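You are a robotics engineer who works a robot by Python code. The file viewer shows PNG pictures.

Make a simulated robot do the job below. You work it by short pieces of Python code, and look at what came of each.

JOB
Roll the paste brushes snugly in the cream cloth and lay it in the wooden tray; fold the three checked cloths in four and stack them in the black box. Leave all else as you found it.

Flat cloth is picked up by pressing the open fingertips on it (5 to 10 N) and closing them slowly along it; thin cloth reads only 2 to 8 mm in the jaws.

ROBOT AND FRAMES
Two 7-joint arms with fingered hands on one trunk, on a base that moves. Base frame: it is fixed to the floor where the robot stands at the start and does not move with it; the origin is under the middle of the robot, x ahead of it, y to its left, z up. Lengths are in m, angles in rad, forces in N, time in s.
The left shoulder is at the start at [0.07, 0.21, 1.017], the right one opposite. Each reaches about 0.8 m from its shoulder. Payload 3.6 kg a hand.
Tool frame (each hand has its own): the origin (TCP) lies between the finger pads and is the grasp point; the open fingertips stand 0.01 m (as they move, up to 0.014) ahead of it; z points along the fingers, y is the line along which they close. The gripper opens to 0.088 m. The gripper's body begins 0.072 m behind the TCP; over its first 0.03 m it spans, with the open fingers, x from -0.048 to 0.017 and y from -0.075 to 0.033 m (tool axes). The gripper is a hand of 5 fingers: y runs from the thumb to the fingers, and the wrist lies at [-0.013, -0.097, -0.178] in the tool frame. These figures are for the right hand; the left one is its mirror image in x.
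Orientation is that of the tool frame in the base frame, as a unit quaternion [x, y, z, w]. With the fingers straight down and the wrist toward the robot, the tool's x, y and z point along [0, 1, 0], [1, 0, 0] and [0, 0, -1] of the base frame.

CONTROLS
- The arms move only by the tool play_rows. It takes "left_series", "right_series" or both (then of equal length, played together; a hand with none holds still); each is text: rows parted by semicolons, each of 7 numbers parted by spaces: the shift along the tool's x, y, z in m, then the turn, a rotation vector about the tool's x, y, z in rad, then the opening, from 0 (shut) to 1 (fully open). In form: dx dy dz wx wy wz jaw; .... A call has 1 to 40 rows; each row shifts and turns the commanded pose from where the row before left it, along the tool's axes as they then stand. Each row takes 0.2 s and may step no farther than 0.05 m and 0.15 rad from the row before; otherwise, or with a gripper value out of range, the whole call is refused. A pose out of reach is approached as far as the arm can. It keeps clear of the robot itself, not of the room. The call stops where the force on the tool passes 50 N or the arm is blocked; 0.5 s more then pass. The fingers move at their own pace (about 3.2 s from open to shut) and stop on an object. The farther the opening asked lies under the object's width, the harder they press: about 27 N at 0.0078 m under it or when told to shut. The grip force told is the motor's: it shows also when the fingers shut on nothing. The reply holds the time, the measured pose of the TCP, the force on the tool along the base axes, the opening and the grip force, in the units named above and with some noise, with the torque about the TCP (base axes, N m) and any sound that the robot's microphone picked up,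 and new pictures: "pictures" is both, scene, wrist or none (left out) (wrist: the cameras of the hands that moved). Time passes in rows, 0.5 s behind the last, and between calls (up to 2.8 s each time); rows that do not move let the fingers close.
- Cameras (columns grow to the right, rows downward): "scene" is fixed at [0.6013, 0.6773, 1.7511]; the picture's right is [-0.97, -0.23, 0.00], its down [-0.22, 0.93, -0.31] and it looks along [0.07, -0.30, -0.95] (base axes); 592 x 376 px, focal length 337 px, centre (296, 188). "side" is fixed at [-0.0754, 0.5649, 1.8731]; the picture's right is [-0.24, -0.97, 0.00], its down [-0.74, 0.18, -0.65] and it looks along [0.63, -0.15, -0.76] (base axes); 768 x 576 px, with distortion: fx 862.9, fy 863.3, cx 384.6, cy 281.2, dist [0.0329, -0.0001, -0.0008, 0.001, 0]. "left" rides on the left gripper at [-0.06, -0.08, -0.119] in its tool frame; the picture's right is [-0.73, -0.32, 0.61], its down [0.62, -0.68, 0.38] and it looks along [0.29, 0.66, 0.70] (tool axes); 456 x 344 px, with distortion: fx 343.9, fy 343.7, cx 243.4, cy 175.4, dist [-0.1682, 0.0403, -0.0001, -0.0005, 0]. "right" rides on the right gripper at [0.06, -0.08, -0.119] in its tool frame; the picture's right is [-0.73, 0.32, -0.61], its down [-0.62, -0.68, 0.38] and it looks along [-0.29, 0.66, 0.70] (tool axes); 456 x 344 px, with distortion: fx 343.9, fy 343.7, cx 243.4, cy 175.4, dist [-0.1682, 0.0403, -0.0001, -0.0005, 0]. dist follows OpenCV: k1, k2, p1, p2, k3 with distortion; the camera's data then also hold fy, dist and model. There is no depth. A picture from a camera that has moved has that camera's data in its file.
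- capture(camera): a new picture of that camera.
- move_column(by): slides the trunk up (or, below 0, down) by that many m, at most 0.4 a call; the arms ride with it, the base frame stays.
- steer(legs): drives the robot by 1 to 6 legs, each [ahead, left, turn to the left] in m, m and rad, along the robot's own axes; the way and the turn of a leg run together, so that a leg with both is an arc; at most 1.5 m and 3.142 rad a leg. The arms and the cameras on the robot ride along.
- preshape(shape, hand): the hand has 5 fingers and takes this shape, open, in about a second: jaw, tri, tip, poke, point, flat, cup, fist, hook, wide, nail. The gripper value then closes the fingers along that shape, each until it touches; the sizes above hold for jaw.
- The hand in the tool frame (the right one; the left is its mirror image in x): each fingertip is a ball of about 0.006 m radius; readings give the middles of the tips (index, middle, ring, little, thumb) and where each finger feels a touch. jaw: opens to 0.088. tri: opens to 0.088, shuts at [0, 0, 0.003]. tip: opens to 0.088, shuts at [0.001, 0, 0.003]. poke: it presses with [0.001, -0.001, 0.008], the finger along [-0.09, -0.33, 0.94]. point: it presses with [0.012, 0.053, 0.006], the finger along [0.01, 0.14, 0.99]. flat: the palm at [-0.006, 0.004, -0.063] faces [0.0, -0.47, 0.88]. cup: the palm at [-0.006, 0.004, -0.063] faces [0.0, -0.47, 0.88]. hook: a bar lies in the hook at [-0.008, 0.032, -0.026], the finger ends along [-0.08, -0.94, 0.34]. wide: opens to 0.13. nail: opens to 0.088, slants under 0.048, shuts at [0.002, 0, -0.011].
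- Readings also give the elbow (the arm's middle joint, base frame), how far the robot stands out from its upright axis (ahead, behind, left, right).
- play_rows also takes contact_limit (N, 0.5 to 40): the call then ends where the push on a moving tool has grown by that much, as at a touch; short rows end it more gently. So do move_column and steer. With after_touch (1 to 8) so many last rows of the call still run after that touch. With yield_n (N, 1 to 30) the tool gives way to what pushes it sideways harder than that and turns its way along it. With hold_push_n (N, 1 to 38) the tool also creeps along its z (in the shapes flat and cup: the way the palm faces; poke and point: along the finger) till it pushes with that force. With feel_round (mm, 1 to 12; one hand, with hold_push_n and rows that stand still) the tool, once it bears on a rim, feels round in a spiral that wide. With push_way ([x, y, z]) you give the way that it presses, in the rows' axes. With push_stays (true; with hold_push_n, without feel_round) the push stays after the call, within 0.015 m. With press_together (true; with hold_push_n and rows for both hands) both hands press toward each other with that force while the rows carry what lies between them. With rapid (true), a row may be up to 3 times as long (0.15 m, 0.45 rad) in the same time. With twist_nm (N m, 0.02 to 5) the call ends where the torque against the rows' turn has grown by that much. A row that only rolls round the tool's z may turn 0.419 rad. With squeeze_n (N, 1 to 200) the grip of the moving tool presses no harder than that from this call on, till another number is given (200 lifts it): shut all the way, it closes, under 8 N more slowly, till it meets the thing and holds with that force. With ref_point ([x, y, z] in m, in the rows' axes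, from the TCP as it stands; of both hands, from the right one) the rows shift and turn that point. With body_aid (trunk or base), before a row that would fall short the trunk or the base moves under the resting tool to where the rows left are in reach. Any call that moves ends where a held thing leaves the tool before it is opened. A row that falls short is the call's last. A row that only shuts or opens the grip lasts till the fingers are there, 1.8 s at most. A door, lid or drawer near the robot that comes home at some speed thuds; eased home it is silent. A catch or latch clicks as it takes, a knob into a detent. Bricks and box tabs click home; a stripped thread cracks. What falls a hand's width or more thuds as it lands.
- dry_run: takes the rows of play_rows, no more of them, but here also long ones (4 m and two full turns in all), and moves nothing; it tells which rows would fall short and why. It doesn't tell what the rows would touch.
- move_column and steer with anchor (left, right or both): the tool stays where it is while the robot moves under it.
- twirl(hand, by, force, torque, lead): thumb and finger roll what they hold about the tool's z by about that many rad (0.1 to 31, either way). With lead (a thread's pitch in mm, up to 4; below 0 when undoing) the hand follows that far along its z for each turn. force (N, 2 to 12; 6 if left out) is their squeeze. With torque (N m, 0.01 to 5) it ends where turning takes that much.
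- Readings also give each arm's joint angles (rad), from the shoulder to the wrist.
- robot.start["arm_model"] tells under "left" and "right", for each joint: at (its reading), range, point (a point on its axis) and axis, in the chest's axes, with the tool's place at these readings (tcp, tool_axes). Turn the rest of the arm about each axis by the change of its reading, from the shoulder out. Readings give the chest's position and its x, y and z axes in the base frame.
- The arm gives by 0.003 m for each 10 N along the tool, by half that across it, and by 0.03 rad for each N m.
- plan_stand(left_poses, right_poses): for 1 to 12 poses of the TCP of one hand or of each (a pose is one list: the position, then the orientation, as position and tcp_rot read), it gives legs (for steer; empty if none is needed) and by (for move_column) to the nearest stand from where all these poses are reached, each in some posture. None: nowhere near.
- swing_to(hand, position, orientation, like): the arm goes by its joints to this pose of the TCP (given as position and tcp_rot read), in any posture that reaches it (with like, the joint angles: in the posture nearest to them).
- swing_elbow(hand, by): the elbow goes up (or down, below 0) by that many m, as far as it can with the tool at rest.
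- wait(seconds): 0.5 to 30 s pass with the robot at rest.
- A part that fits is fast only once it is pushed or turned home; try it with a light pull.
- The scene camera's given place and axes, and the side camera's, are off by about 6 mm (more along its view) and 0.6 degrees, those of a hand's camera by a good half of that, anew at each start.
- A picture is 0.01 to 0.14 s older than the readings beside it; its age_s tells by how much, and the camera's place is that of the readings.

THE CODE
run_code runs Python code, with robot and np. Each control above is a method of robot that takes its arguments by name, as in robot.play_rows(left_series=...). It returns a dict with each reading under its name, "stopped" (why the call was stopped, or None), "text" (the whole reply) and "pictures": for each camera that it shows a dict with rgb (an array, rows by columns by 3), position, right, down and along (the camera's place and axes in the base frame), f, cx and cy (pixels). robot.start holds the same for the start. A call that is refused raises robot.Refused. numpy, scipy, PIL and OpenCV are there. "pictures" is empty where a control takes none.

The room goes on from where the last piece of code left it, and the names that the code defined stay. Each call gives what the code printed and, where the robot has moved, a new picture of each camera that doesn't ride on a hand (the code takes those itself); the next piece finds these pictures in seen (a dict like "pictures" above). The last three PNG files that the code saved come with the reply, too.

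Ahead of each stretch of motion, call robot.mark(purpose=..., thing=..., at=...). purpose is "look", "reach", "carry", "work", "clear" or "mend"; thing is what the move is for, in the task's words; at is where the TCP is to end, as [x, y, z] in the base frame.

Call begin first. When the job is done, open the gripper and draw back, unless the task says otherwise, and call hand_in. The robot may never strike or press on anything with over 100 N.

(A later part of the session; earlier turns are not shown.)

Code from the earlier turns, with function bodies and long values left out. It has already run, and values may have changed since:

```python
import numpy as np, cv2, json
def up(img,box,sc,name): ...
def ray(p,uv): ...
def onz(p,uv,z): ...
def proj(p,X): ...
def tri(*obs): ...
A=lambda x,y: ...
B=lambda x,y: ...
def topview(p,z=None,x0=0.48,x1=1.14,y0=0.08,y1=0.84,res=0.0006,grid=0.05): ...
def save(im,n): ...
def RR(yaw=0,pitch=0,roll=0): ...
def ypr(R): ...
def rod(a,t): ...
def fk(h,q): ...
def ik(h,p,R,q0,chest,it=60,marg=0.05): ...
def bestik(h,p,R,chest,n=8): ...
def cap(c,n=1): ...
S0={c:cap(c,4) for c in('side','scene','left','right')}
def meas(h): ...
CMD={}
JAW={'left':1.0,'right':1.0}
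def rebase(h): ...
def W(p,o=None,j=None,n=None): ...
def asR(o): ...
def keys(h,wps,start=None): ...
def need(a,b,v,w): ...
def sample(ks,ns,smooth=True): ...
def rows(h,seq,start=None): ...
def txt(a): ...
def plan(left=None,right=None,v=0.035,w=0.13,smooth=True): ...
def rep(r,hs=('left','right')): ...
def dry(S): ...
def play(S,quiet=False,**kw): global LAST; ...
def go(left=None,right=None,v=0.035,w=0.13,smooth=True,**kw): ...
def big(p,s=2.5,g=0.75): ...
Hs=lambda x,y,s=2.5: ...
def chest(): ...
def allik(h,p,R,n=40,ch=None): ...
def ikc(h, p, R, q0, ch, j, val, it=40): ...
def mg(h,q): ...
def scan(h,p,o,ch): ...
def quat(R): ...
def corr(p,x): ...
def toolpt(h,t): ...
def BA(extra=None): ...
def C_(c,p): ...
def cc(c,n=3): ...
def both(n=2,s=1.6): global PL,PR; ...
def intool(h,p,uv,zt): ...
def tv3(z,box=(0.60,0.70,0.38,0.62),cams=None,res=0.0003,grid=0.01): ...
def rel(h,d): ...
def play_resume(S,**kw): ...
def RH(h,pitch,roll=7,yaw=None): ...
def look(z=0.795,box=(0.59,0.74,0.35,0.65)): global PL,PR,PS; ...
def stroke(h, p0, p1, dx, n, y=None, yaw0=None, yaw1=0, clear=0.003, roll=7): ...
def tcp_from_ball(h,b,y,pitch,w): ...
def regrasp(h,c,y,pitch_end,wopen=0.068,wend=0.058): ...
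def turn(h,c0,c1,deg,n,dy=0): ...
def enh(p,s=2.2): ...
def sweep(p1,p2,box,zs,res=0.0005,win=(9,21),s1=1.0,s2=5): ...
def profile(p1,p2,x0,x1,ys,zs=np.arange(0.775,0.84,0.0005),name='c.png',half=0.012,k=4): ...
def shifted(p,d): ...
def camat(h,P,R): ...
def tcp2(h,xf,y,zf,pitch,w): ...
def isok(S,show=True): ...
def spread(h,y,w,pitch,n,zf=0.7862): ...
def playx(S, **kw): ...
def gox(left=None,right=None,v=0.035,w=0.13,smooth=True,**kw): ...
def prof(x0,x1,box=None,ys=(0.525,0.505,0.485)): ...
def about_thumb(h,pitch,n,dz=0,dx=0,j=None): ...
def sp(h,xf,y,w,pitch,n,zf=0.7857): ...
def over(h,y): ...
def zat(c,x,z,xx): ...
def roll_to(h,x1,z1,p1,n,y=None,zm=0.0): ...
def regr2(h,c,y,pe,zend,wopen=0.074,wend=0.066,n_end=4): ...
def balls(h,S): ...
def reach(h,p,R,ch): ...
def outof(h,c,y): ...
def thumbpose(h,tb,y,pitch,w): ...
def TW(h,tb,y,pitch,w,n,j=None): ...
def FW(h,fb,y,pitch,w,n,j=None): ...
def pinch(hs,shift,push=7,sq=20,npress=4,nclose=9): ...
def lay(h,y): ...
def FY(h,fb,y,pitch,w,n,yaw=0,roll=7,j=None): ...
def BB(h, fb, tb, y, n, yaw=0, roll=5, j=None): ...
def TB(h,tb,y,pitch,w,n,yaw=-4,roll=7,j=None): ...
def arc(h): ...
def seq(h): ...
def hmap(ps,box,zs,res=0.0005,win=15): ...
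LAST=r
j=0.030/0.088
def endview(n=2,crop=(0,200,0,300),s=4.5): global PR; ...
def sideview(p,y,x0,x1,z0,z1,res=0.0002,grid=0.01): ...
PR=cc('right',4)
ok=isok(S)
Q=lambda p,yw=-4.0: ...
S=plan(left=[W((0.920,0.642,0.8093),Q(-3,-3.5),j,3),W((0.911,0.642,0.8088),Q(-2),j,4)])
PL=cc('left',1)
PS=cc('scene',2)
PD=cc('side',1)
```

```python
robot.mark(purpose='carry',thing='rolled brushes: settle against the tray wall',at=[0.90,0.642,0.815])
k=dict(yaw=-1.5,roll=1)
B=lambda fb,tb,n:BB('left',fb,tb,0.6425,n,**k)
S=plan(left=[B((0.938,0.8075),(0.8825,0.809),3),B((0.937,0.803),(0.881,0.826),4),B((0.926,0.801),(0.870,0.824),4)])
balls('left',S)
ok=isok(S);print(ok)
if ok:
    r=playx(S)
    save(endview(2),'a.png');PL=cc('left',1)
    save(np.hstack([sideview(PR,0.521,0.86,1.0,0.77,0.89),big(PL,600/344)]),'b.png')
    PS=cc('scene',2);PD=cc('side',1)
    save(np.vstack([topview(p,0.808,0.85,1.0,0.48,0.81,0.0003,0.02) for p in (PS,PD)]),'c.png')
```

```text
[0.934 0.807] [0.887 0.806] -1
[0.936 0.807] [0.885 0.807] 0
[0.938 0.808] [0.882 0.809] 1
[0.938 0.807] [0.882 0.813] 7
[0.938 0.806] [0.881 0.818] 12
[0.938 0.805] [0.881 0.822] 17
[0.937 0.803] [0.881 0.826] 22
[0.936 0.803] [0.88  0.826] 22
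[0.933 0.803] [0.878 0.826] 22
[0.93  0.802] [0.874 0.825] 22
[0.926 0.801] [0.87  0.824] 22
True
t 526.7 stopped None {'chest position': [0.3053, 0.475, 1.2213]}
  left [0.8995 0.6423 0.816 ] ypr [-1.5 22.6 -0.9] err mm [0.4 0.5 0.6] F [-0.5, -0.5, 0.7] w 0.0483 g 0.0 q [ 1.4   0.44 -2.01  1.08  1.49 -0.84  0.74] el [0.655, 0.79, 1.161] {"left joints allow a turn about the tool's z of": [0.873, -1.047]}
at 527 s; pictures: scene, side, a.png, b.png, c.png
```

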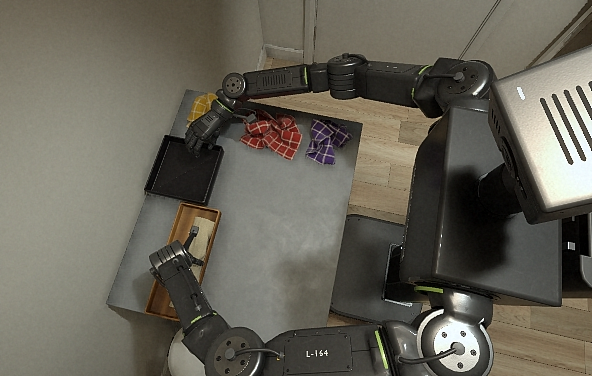

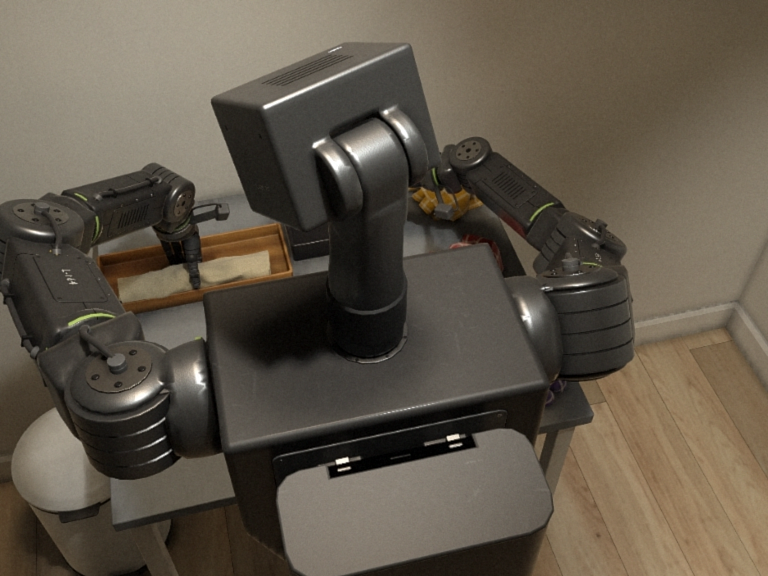

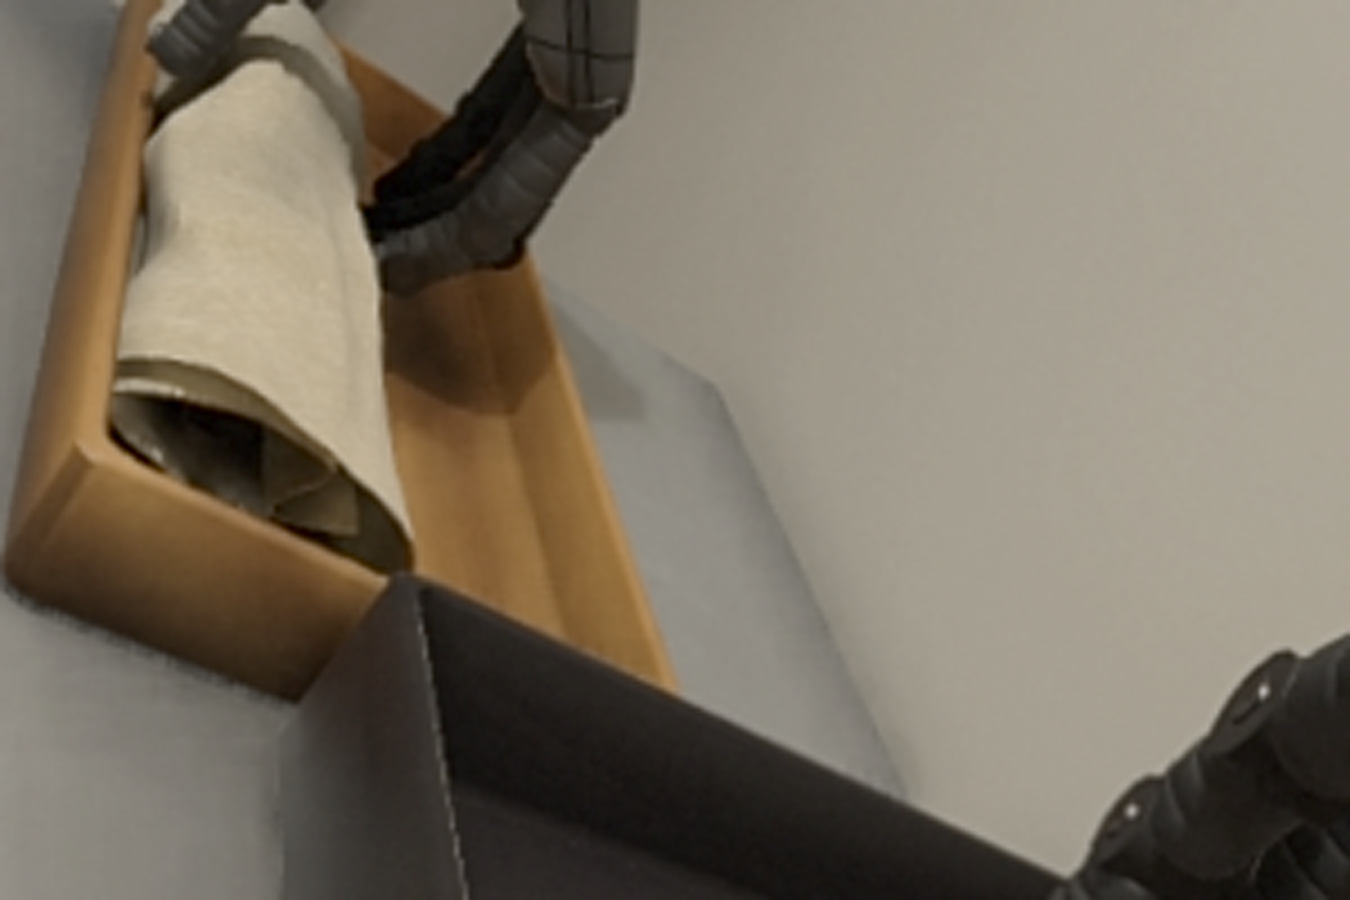

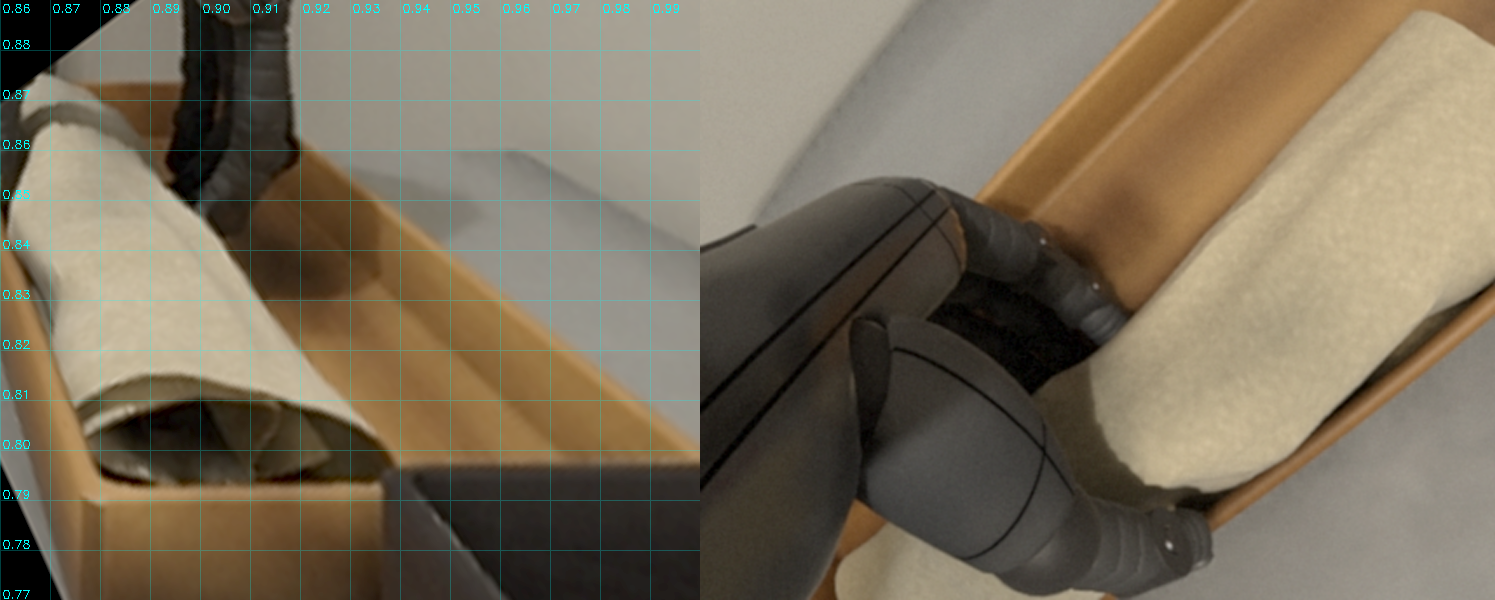

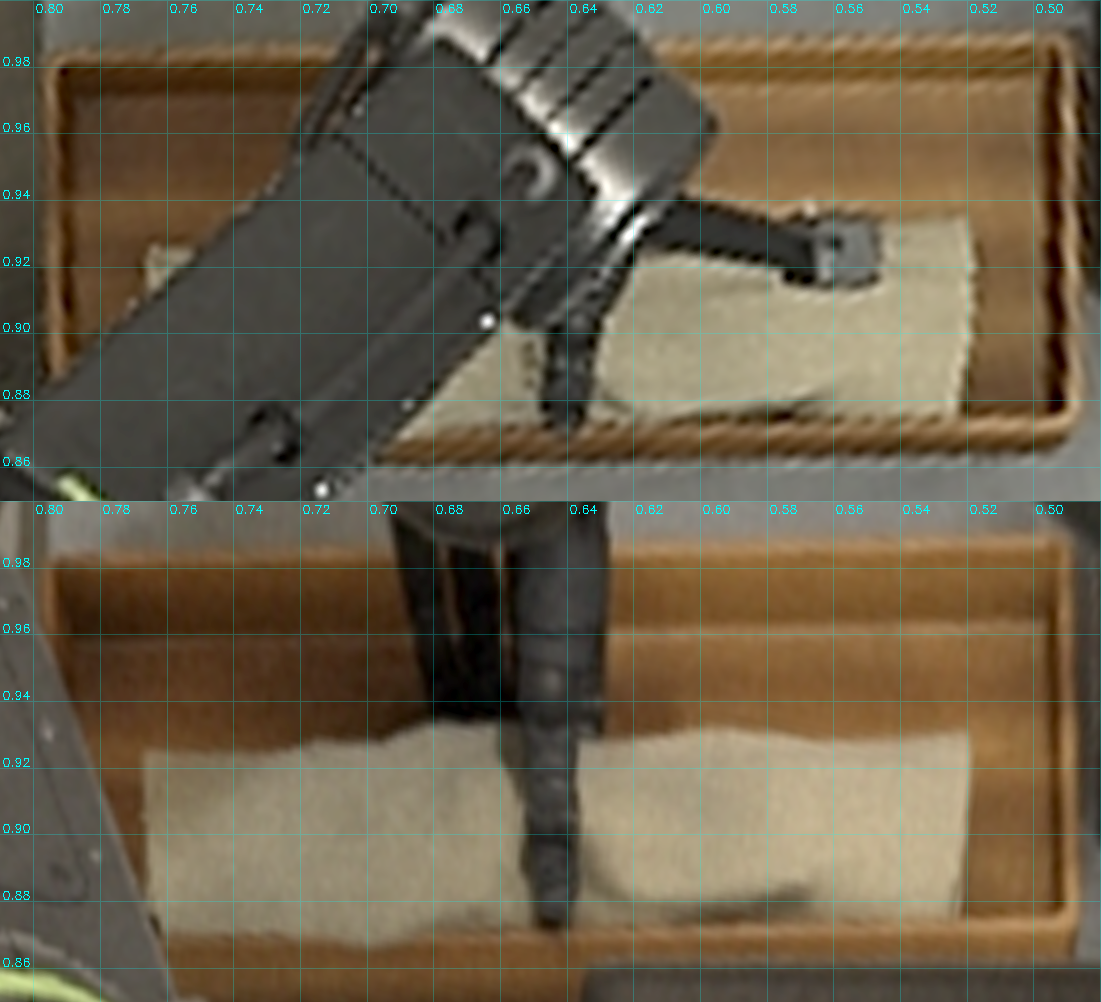

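```python
P0=C_('side',S0['side'])
PS=cc('scene',4)
save(np.vstack([topview(P0,0.79,0.52,1.11,0.08,0.32,0.0004,0.05).transpose(1,0,2)[::-1,::-1][:, :],topview(PS,0.79,0.52,1.11,0.08,0.32,0.0004,0.05).transpose(1,0,2)[::-1,::-1]]),'a.png')
print(list(S0.keys()))
c=np.array([0.305,0.475,1.38])
for z in (0.79,0.95,1.05,1.12,1.18):
    print(z,[(x,reach('right',np.array([x,0.37,z]),RR(0,pt,0),c)) for x,pt in ((0.6,-25),(0.66,-15),(0.72,-15),(0.78,-15),(0.84,-15),(0.88,0))])
```

```text
['side', 'scene', 'left', 'right']
0.79 [(0.6, '0.30/q4=1.5'), (0.66, '0.31/q4=1.5'), (0.72, '0.40/q4=1.4'), (0.78, '0.53/q4=1.2'), (0.84, '0.69/q4=0.9'), (0.88, '0.52/q4=0.6')]
0.95 [(0.6, '0.30/q4=2.2'), (0.66, '0.29/q4=2.2'), (0.72, '0.28/q4=2.0'), (0.78, '0.21/q4=1.9'), (0.84, '0.33/q4=1.7'), (0.88, '0.48/q4=1.4')]
1.05 [(0.6, 'X28'), (0.66, '0.05/q4=2.5'), (0.72, '0.19/q4=2.3'), (0.78, 'X1'), (0.84, '0.20/q4=1.9'), (0.88, '0.32/q4=1.7')]
1.12 [(0.6, 'X152'), (0.66, 'X85'), (0.72, 'X18'), (0.78, '0.09/q4=2.3'), (0.84, '0.20/q4=2.1'), (0.88, '0.26/q4=1.7')]
1.18 [(0.6, 'X268'), (0.66, 'X111'), (0.72, 'X36'), (0.78, '0.14/q4=2.3'), (0.84, '0.19/q4=2.1'), (0.88, '0.25/q4=1.8')]
at 527 s; pictures: a.png
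```

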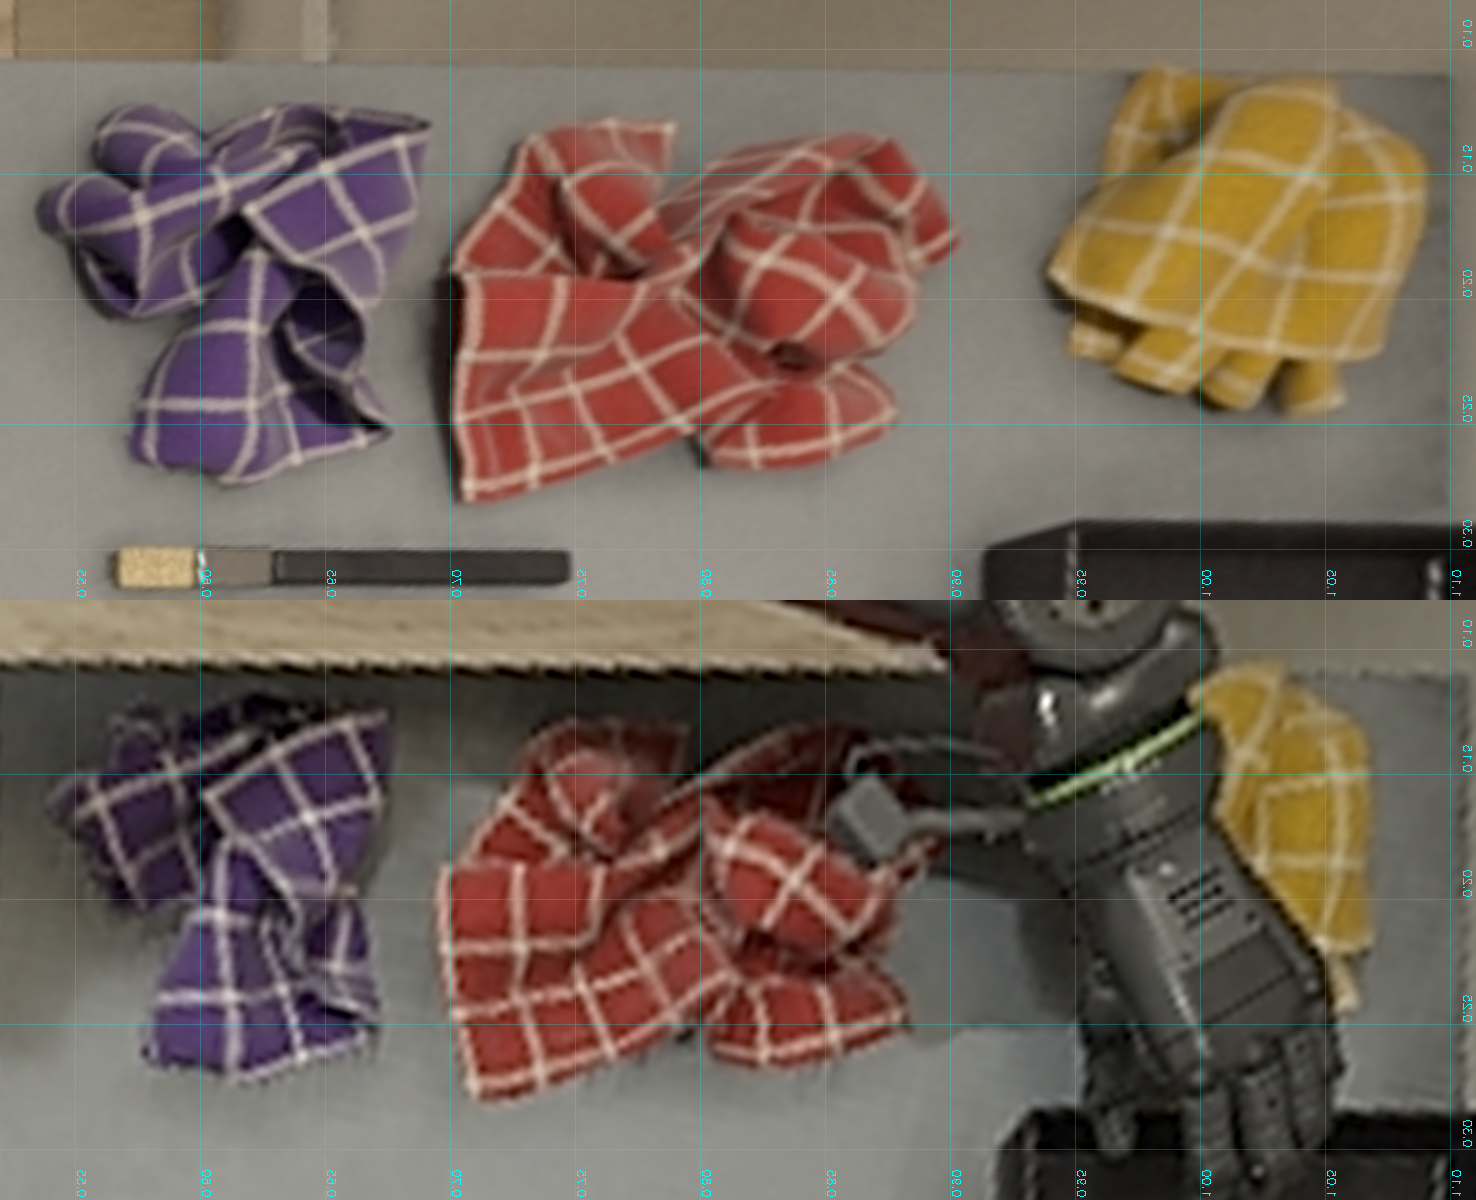

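```python
robot.mark(purpose='clear',thing='rolled brushes in the wooden tray',at=[0.80,0.50,0.90])
P,R=CMD['left']
S=plan(left=[W(P+[0.009,0,0.003],R,JAW['left'],2),W(P+[0.008,0,0.045],RR(-2,15,-1),JAW['left'],4),W((0.79,0.49,0.905),RR(-10,0,-2),0.040/0.088,7)])
ok=isok(S);print(ok)
if ok:
    r=playx(S)
    save(endview(2),'a.png')
    PS=cc('scene',3);PD=cc('side',2)
    save(np.vstack([topview(p,0.808,0.85,1.0,0.48,0.81,0.0003,0.02) for p in (PS,PD)]),'c.png')
```

```text
True
t 529.9 stopped None {'chest position': [0.3048, 0.4747, 1.2196]}
  left [0.7897 0.4908 0.907 ] ypr [-10.1   0.6  -2. ] err mm [-0.3  0.8  2. ] F [0.1, 0.1, -0.5] w 0.0407 g 0.0 q [ 1.57  0.44 -2.01  1.95  0.69 -1.1   1.69] el [0.661, 0.7909, 1.207] {"left joints allow a turn about the tool's z of": [0.873, -1.92]}
at 530 s; pictures: scene, side, a.png, c.png
```

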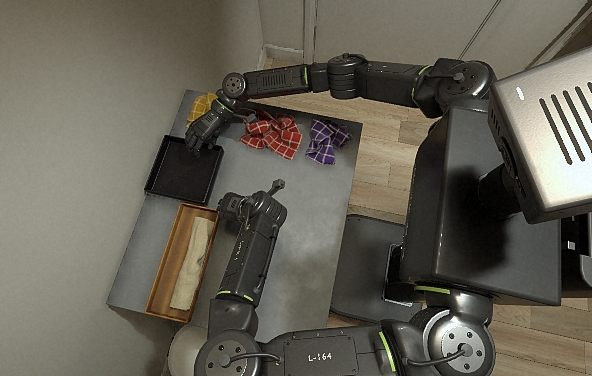

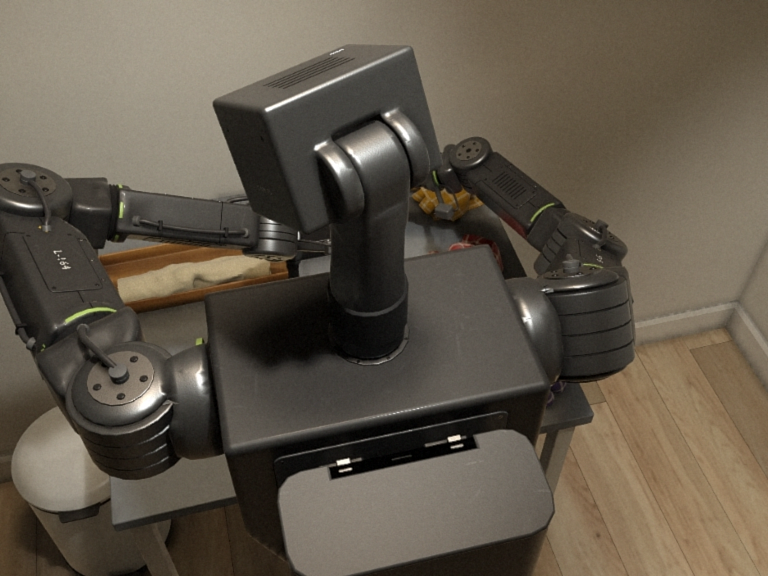

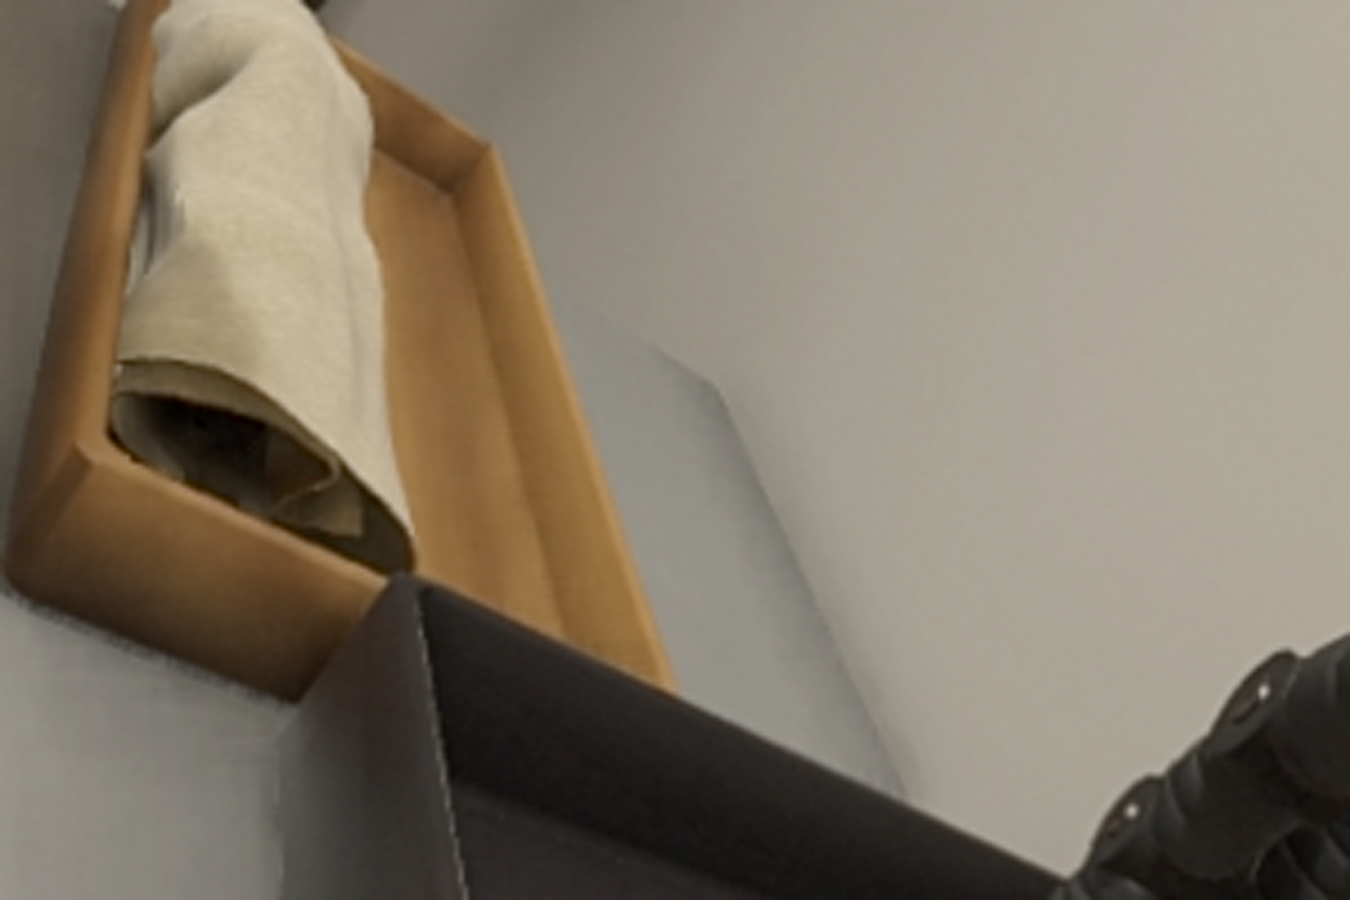

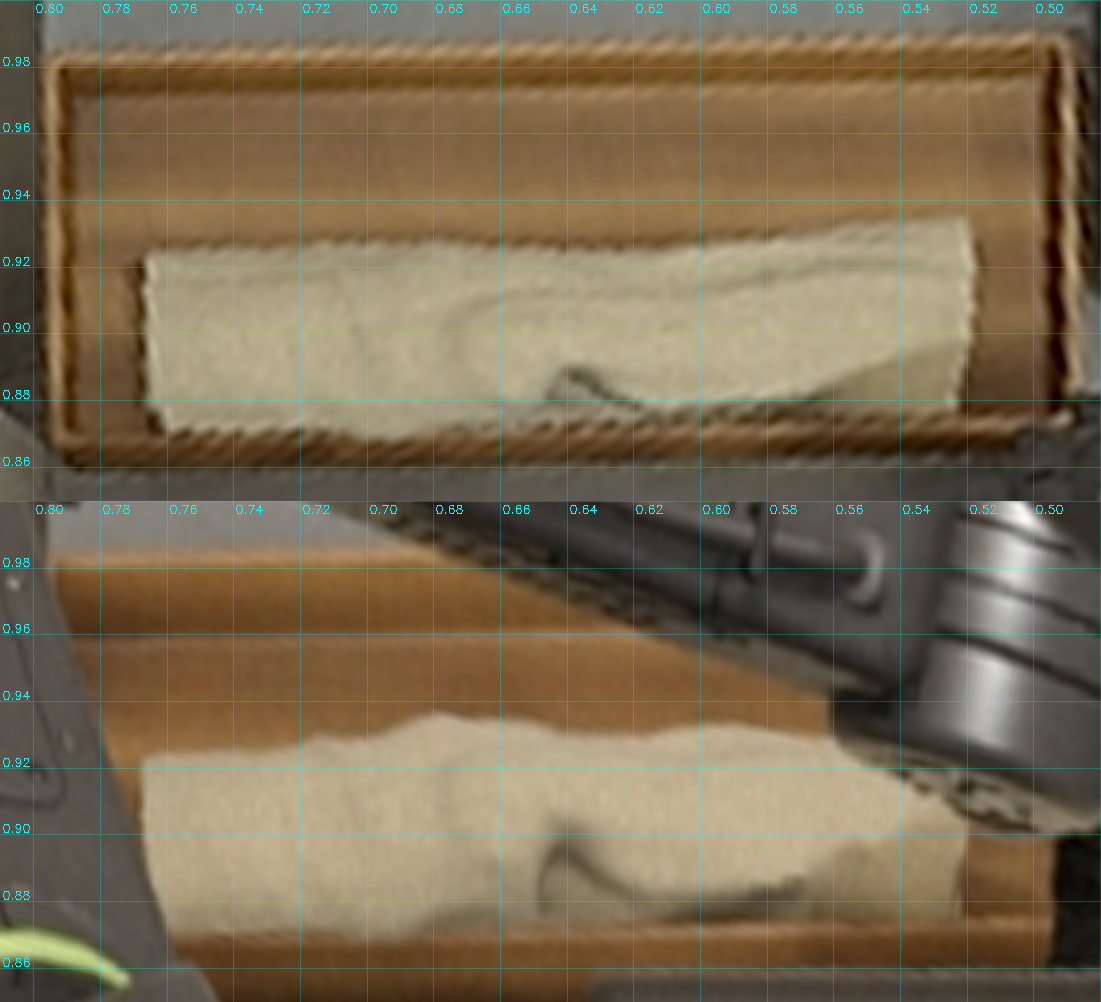

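```python
robot.mark(purpose='reach',thing='red checked cloth, two corners',at=[0.765,0.125,0.87])
PLa=cc('left',2)
S=plan(right=[W((0.935,0.29,0.905),RR(42,-12,0),0.036/0.088,4),W((0.90,0.19,0.915),RR(22,5,0),0.036/0.088,5)],left=[W((0.765,0.43,0.90),RR(-12,0,-2),0.040/0.088,4),W((0.735,0.37,0.89),RR(-15,3,-2),0.040/0.088,5)])
ok=isok(S);print(ok)
if ok:
    r=play(S)
    PRy=cc('right',2);PLb=cc('left',2)
    save(np.hstack([big(PLb,1.7),big(PRy,1.7)]),'a.png')
```

```text
True
t 533.1 stopped None {'chest position': [0.3046, 0.4734, 1.2222]}
  left [0.7349 0.3708 0.8919] ypr [-15.1   3.6  -2.2] err mm [-0.1  0.8  1.9] F [-0.3, 0.1, 0.1] w 0.0407 g 0.1 q [ 1.47  0.1  -1.94  1.8   0.74 -1.22  1.73] el [0.677, 0.686, 1.18] {"left joints allow a turn about the tool's z of": [0.873, -1.047]}
  right [0.9007 0.1903 0.9145] ypr [21.8  4.7  0.2] err mm [ 0.7  0.3 -0.5] F [1.0, 0.5, -0.3] w 0.0363 g 0.1 q [ 1.21  0.93 -1.41  1.45  1.28 -0.85  0.18] el [0.562, 0.034, 1.154] {"right joints allow a turn about the tool's z of": [1.92, -1.047]}
at 533 s; pictures: scene, side, a.png
```

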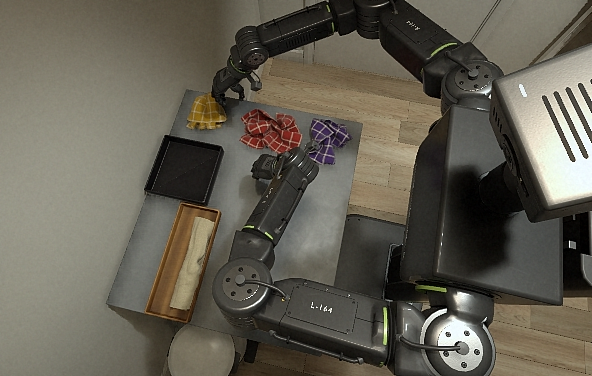

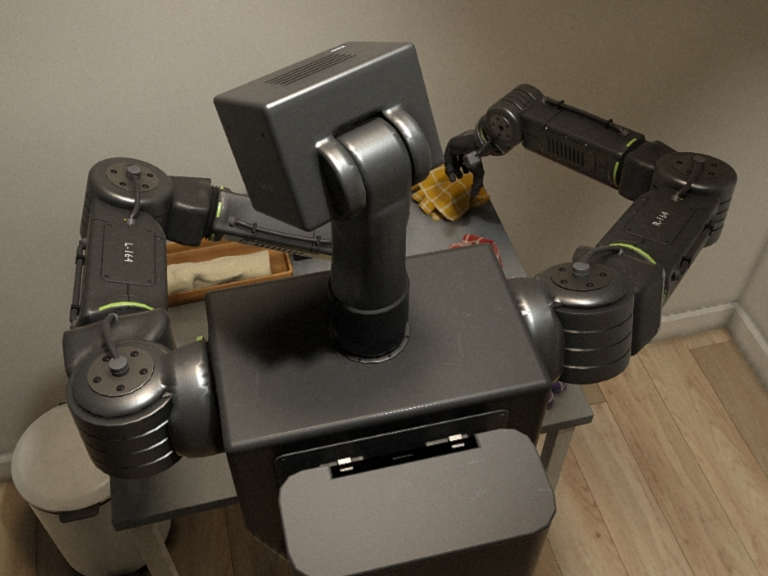

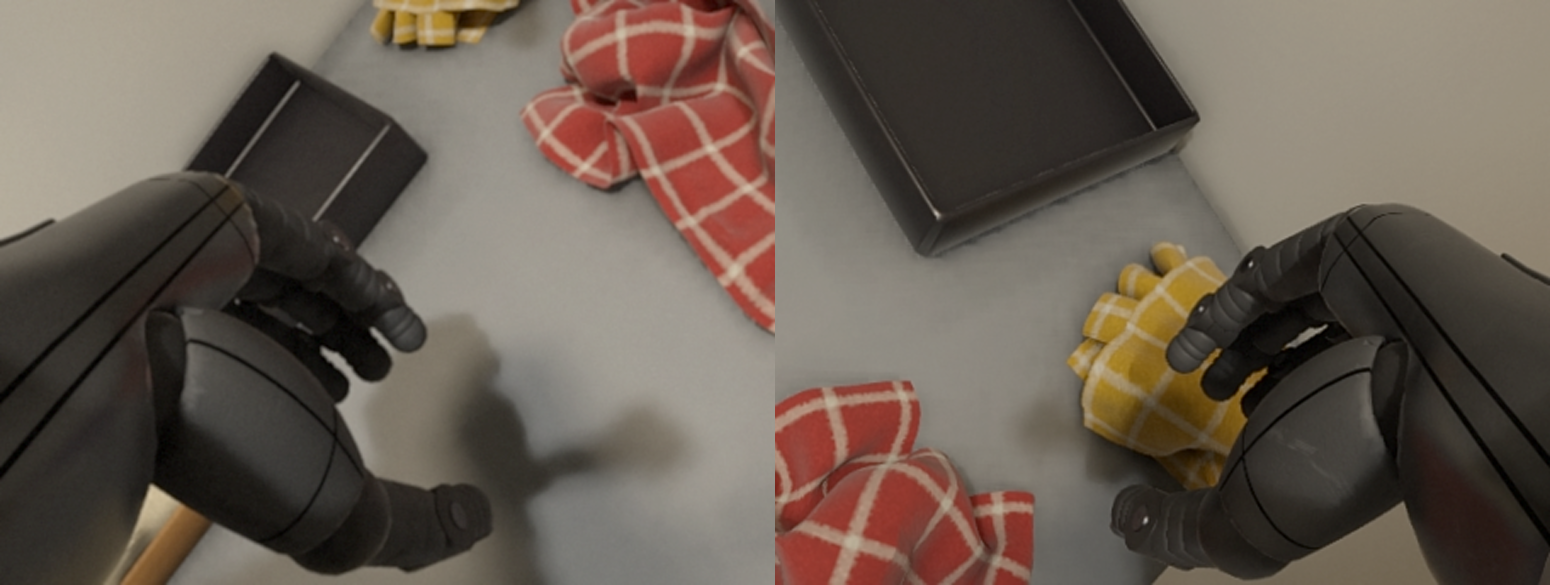

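```python
S=plan(right=[W((0.83,0.145,0.90),RR(12,4,0),0.036/0.088,4),W((0.765,0.105,0.868),RR(8,3,0),0.036/0.088,4)],left=[W((0.728,0.335,0.88),RR(-15,3,-2),0.038/0.088,4),W((0.722,0.300,0.862),RR(-15,3,-2),0.036/0.088,4)])
ok=isok(S);print(ok)
if ok:
    r=play(S)
    PR=cc('right',2);PL=cc('left',2)
    save(np.hstack([big(PL,1.7),big(PR,1.7)]),'a.png')
    save(np.hstack([topview(p,0.785,0.68,0.92,0.10,0.31,0.0004,0.02) for p in (PL,PR,P0)]),'b.png')
```

```text
True
t 535.1 stopped None {'chest position': [0.3033, 0.4723, 1.2211]}
  left [0.7218 0.3002 0.8638] ypr [-15.1   3.6  -2.1] err mm [-0.2  0.2  1.8] F [-0.3, 0.1, 0.0] w 0.0357 g 0.1 q [ 1.29 -0.1  -1.86  1.55  0.68 -1.27  1.66] el [0.66, 0.624, 1.129] {"left joints allow a turn about the tool's z of": [1.047, -0.524]}
  right [0.7649 0.1062 0.868 ] ypr [8.  2.7 0.1] err mm [-0.1  1.2 -0. ] F [1.4, 0.2, 0.2] w 0.0363 g 0.0 q [ 0.96  1.39 -1.45  1.9   0.9  -0.64  0.68] el [0.439, -0.033, 1.176] {"right joints allow a turn about the tool's z of": [1.047, -0.175]}
at 535 s; pictures: scene, side, a.png, b.png
```

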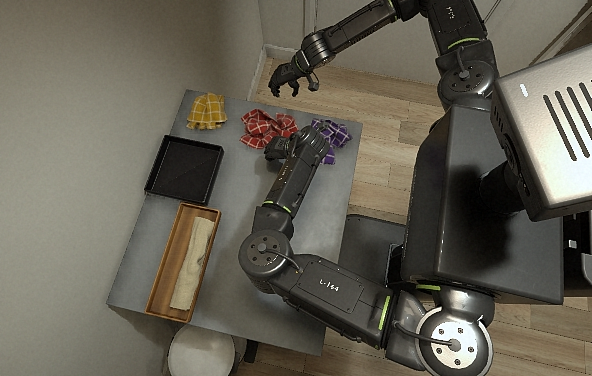

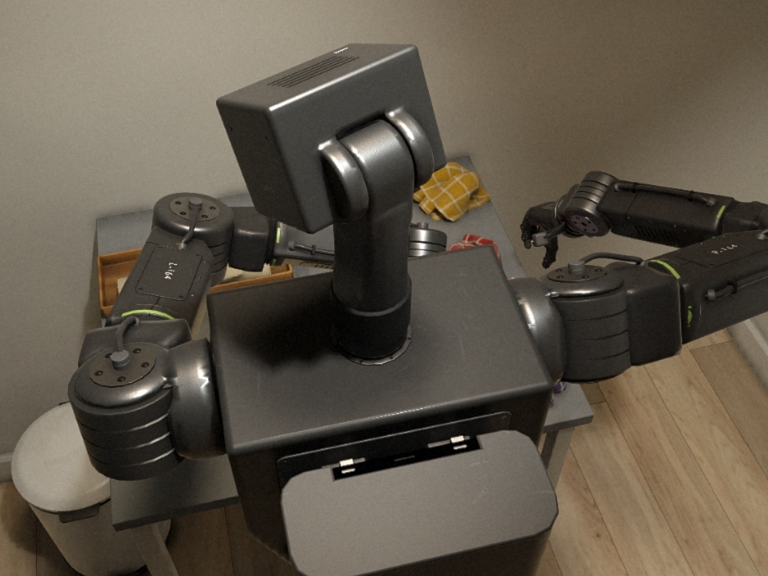

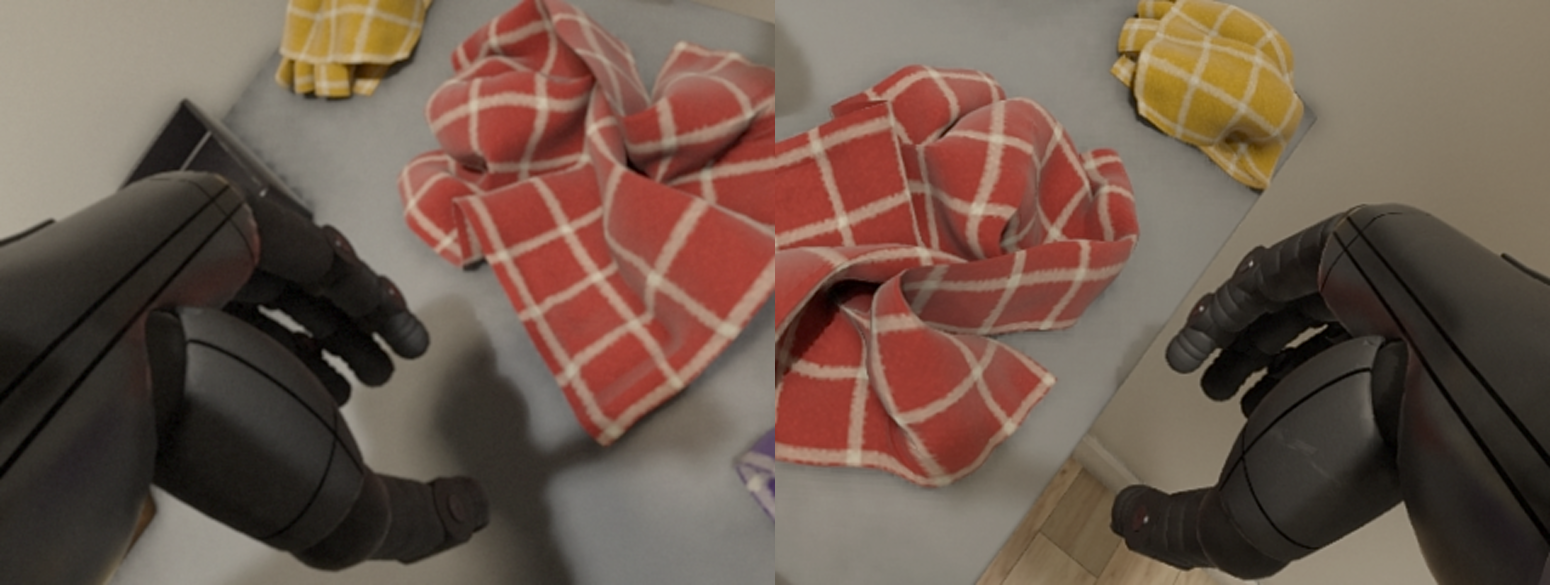

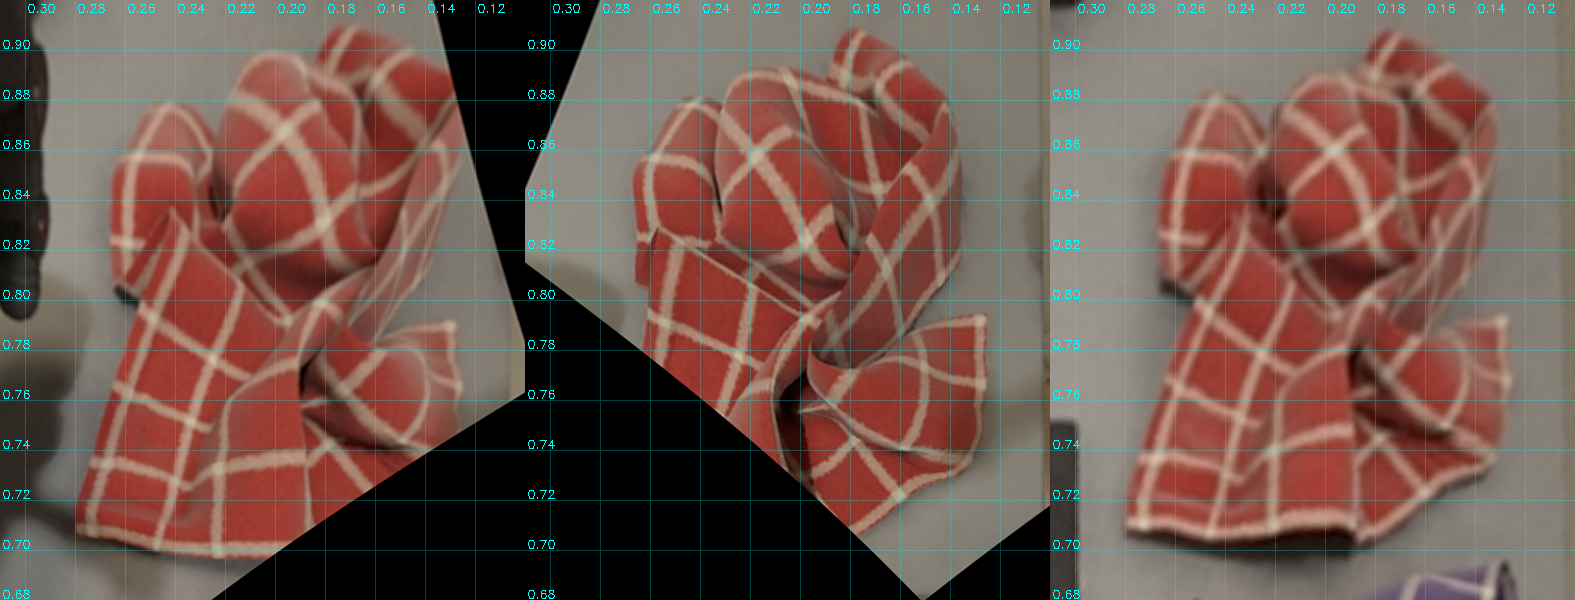

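```python
def PT(h,thumb,yaw,w,z,pitch=-1.5,roll=3):
    # pose whose thumb ball stands over the point thumb (x,y), TCP at height z
    Q=RH(h,pitch,roll,yaw);p=np.r_[thumb,0]-Q@np.array([0,-w/2-0.0065,0.003]);p[2]=z
    return p,Q,w/0.088
robot.mark(purpose='reach',thing='red checked cloth, two corners',at=[0.734,0.253,0.791])
tl=(0.7125,0.2575);tr=(0.770,0.1355)
S=plan(left=[W(*PT('left',(0.708,0.275),-13,0.032,0.845),5),W(*PT('left',tl,-12,0.032,0.822),5),W(*PT('left',tl,-12,0.032,0.7935),4)],
       right=[W(*PT('right',(0.762,0.125),48,0.030,0.850),5),W(*PT('right',tr,88,0.028,0.825),5),W(*PT('right',tr,90,0.028,0.7935),4)])
ok=isok(S);print(ok)
if ok:
    r=play(S)
    PR=cc('right',1);PL=cc('left',1)
    save(np.hstack([big(PL,1.7),big(PR,1.7)]),'a.png')
```

```text
True
t 538.5 stopped None {'chest position': [0.3039, 0.4727, 1.2215]}
  left [0.7337 0.2537 0.7947] ypr [-12.2  -1.   -2.9] err mm [-0.8  0.7  1.2] F [-0.1, -0.3, -0.3] w 0.0315 g 0.1 q [ 0.89 -0.25 -1.66  1.16  0.26 -1.23  1.48] el [0.595, 0.58, 1.037] {"left joints allow a turn about the tool's z of": [1.047, 0.0]}
  right [0.7707 0.1566 0.7941] ypr [89.7 -1.4  2.8] err mm [0.5 0.7 0.6] F [1.0, -0.4, 1.4] w 0.0292 g 0.2 q [ 0.92  0.96 -1.37  1.17  2.1  -1.12 -1.67] el [0.5299, 0.029, 1.105] {"right joints allow a turn about the tool's z of": [0.873, -0.698]}
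at 539 s; pictures: scene, side, a.png
```

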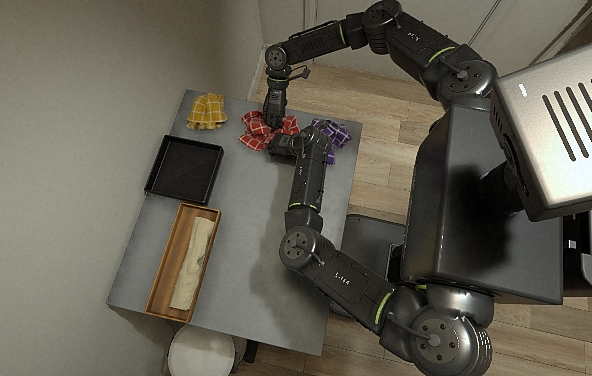

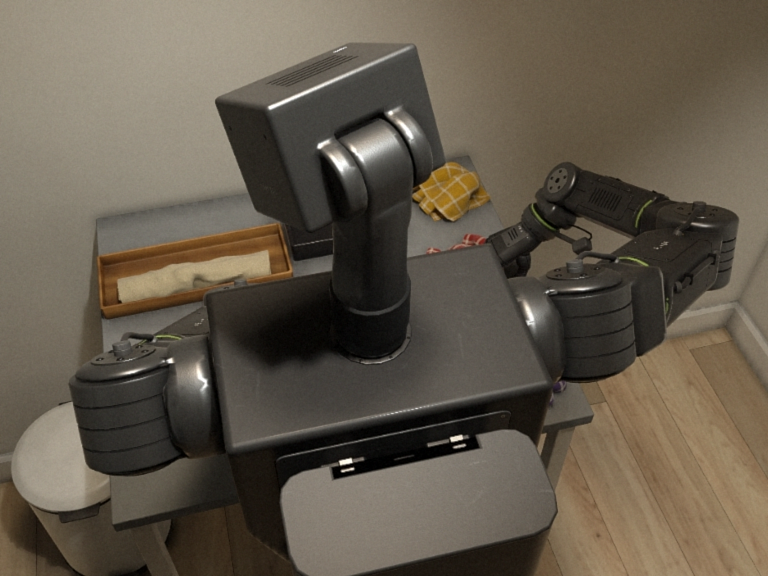

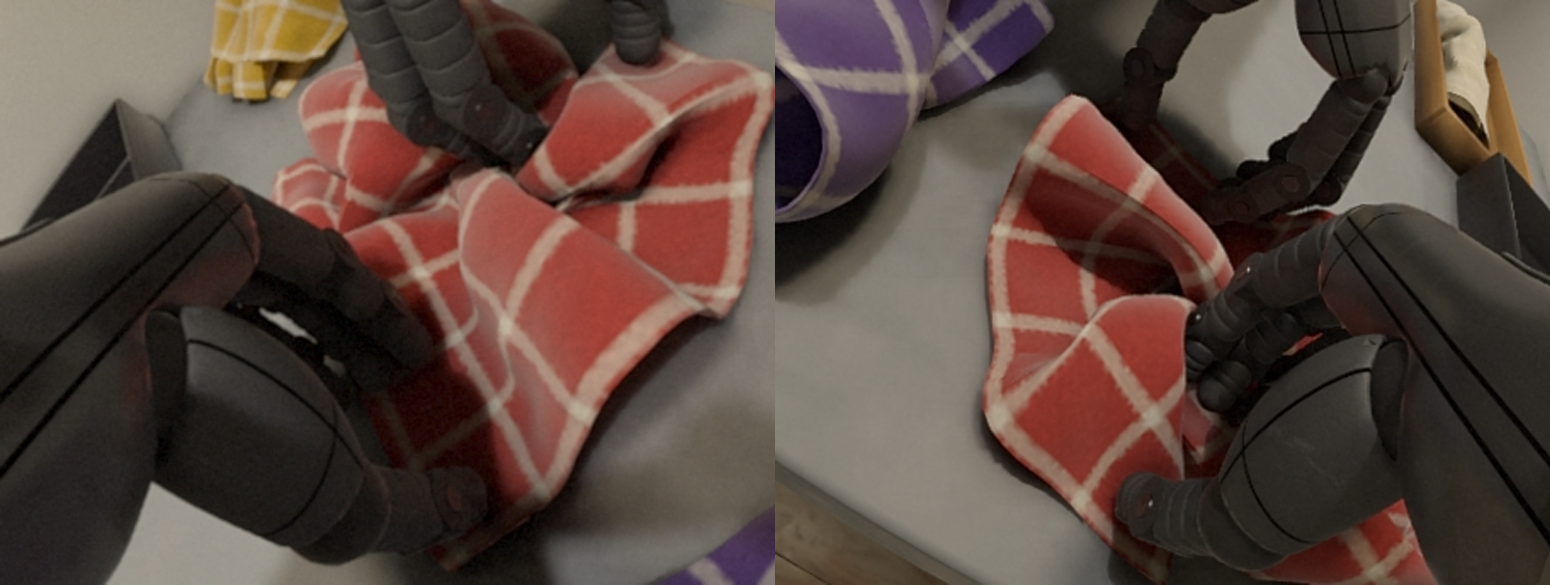

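```python
r=pinch(['left','right'],{'left':-0.005,'right':-0.005},push=6,sq=14,npress=4,nclose=8)
print(LAST['left_fingertips'],LAST['right_fingertips'])
PR=cc('right',1);PL=cc('left',1)
save(np.hstack([big(PL,1.7),big(PR,1.7)]),'a.png')
```

```text
t 544.0 stopped None {'chest position': [0.3026, 0.4739, 1.2215]}
  left [0.7287 0.2546 0.7891] ypr [-12.1  -1.1  -3. ] err mm [0. 0. 0.] F [1.6, -0.2, 7.4] w 0.0067 g 14.8 q [ 0.87 -0.25 -1.66  1.15  0.24 -1.22  1.49] el [0.591, 0.58, 1.033] {"left joints allow a turn about the tool's z of": [1.047, 0.0]}
  right [0.7702 0.1531 0.7916] ypr [89.6 -1.5  2.8] err mm [0. 0. 0.] F [2.1, 1.1, 6.7] w 0.0059 g 14.1 q [ 0.91  0.95 -1.36  1.14  2.11 -1.13 -1.7 ] el [0.531, 0.0301, 1.102] {"right joints allow a turn about the tool's z of": [0.873, -0.524]}
[[-0.0047, 0.0075, 0.0035], [0.0087, 0.0077, 0.0018], [0.0227, 0.005, 0.0002], [0.036, 0.0074, -0.0099], [-0.0013, -0.0003, -0.0001]] [[0.0052, 0.0076, 0.0034], [-0.0085, 0.0078, 0.0021], [-0.023, 0.0046, 0.0003], [-0.0358, 0.0067, -0.0096], [0.0014, -0.0032, 0.0]]
at 544 s; pictures: scene, side, a.png
```

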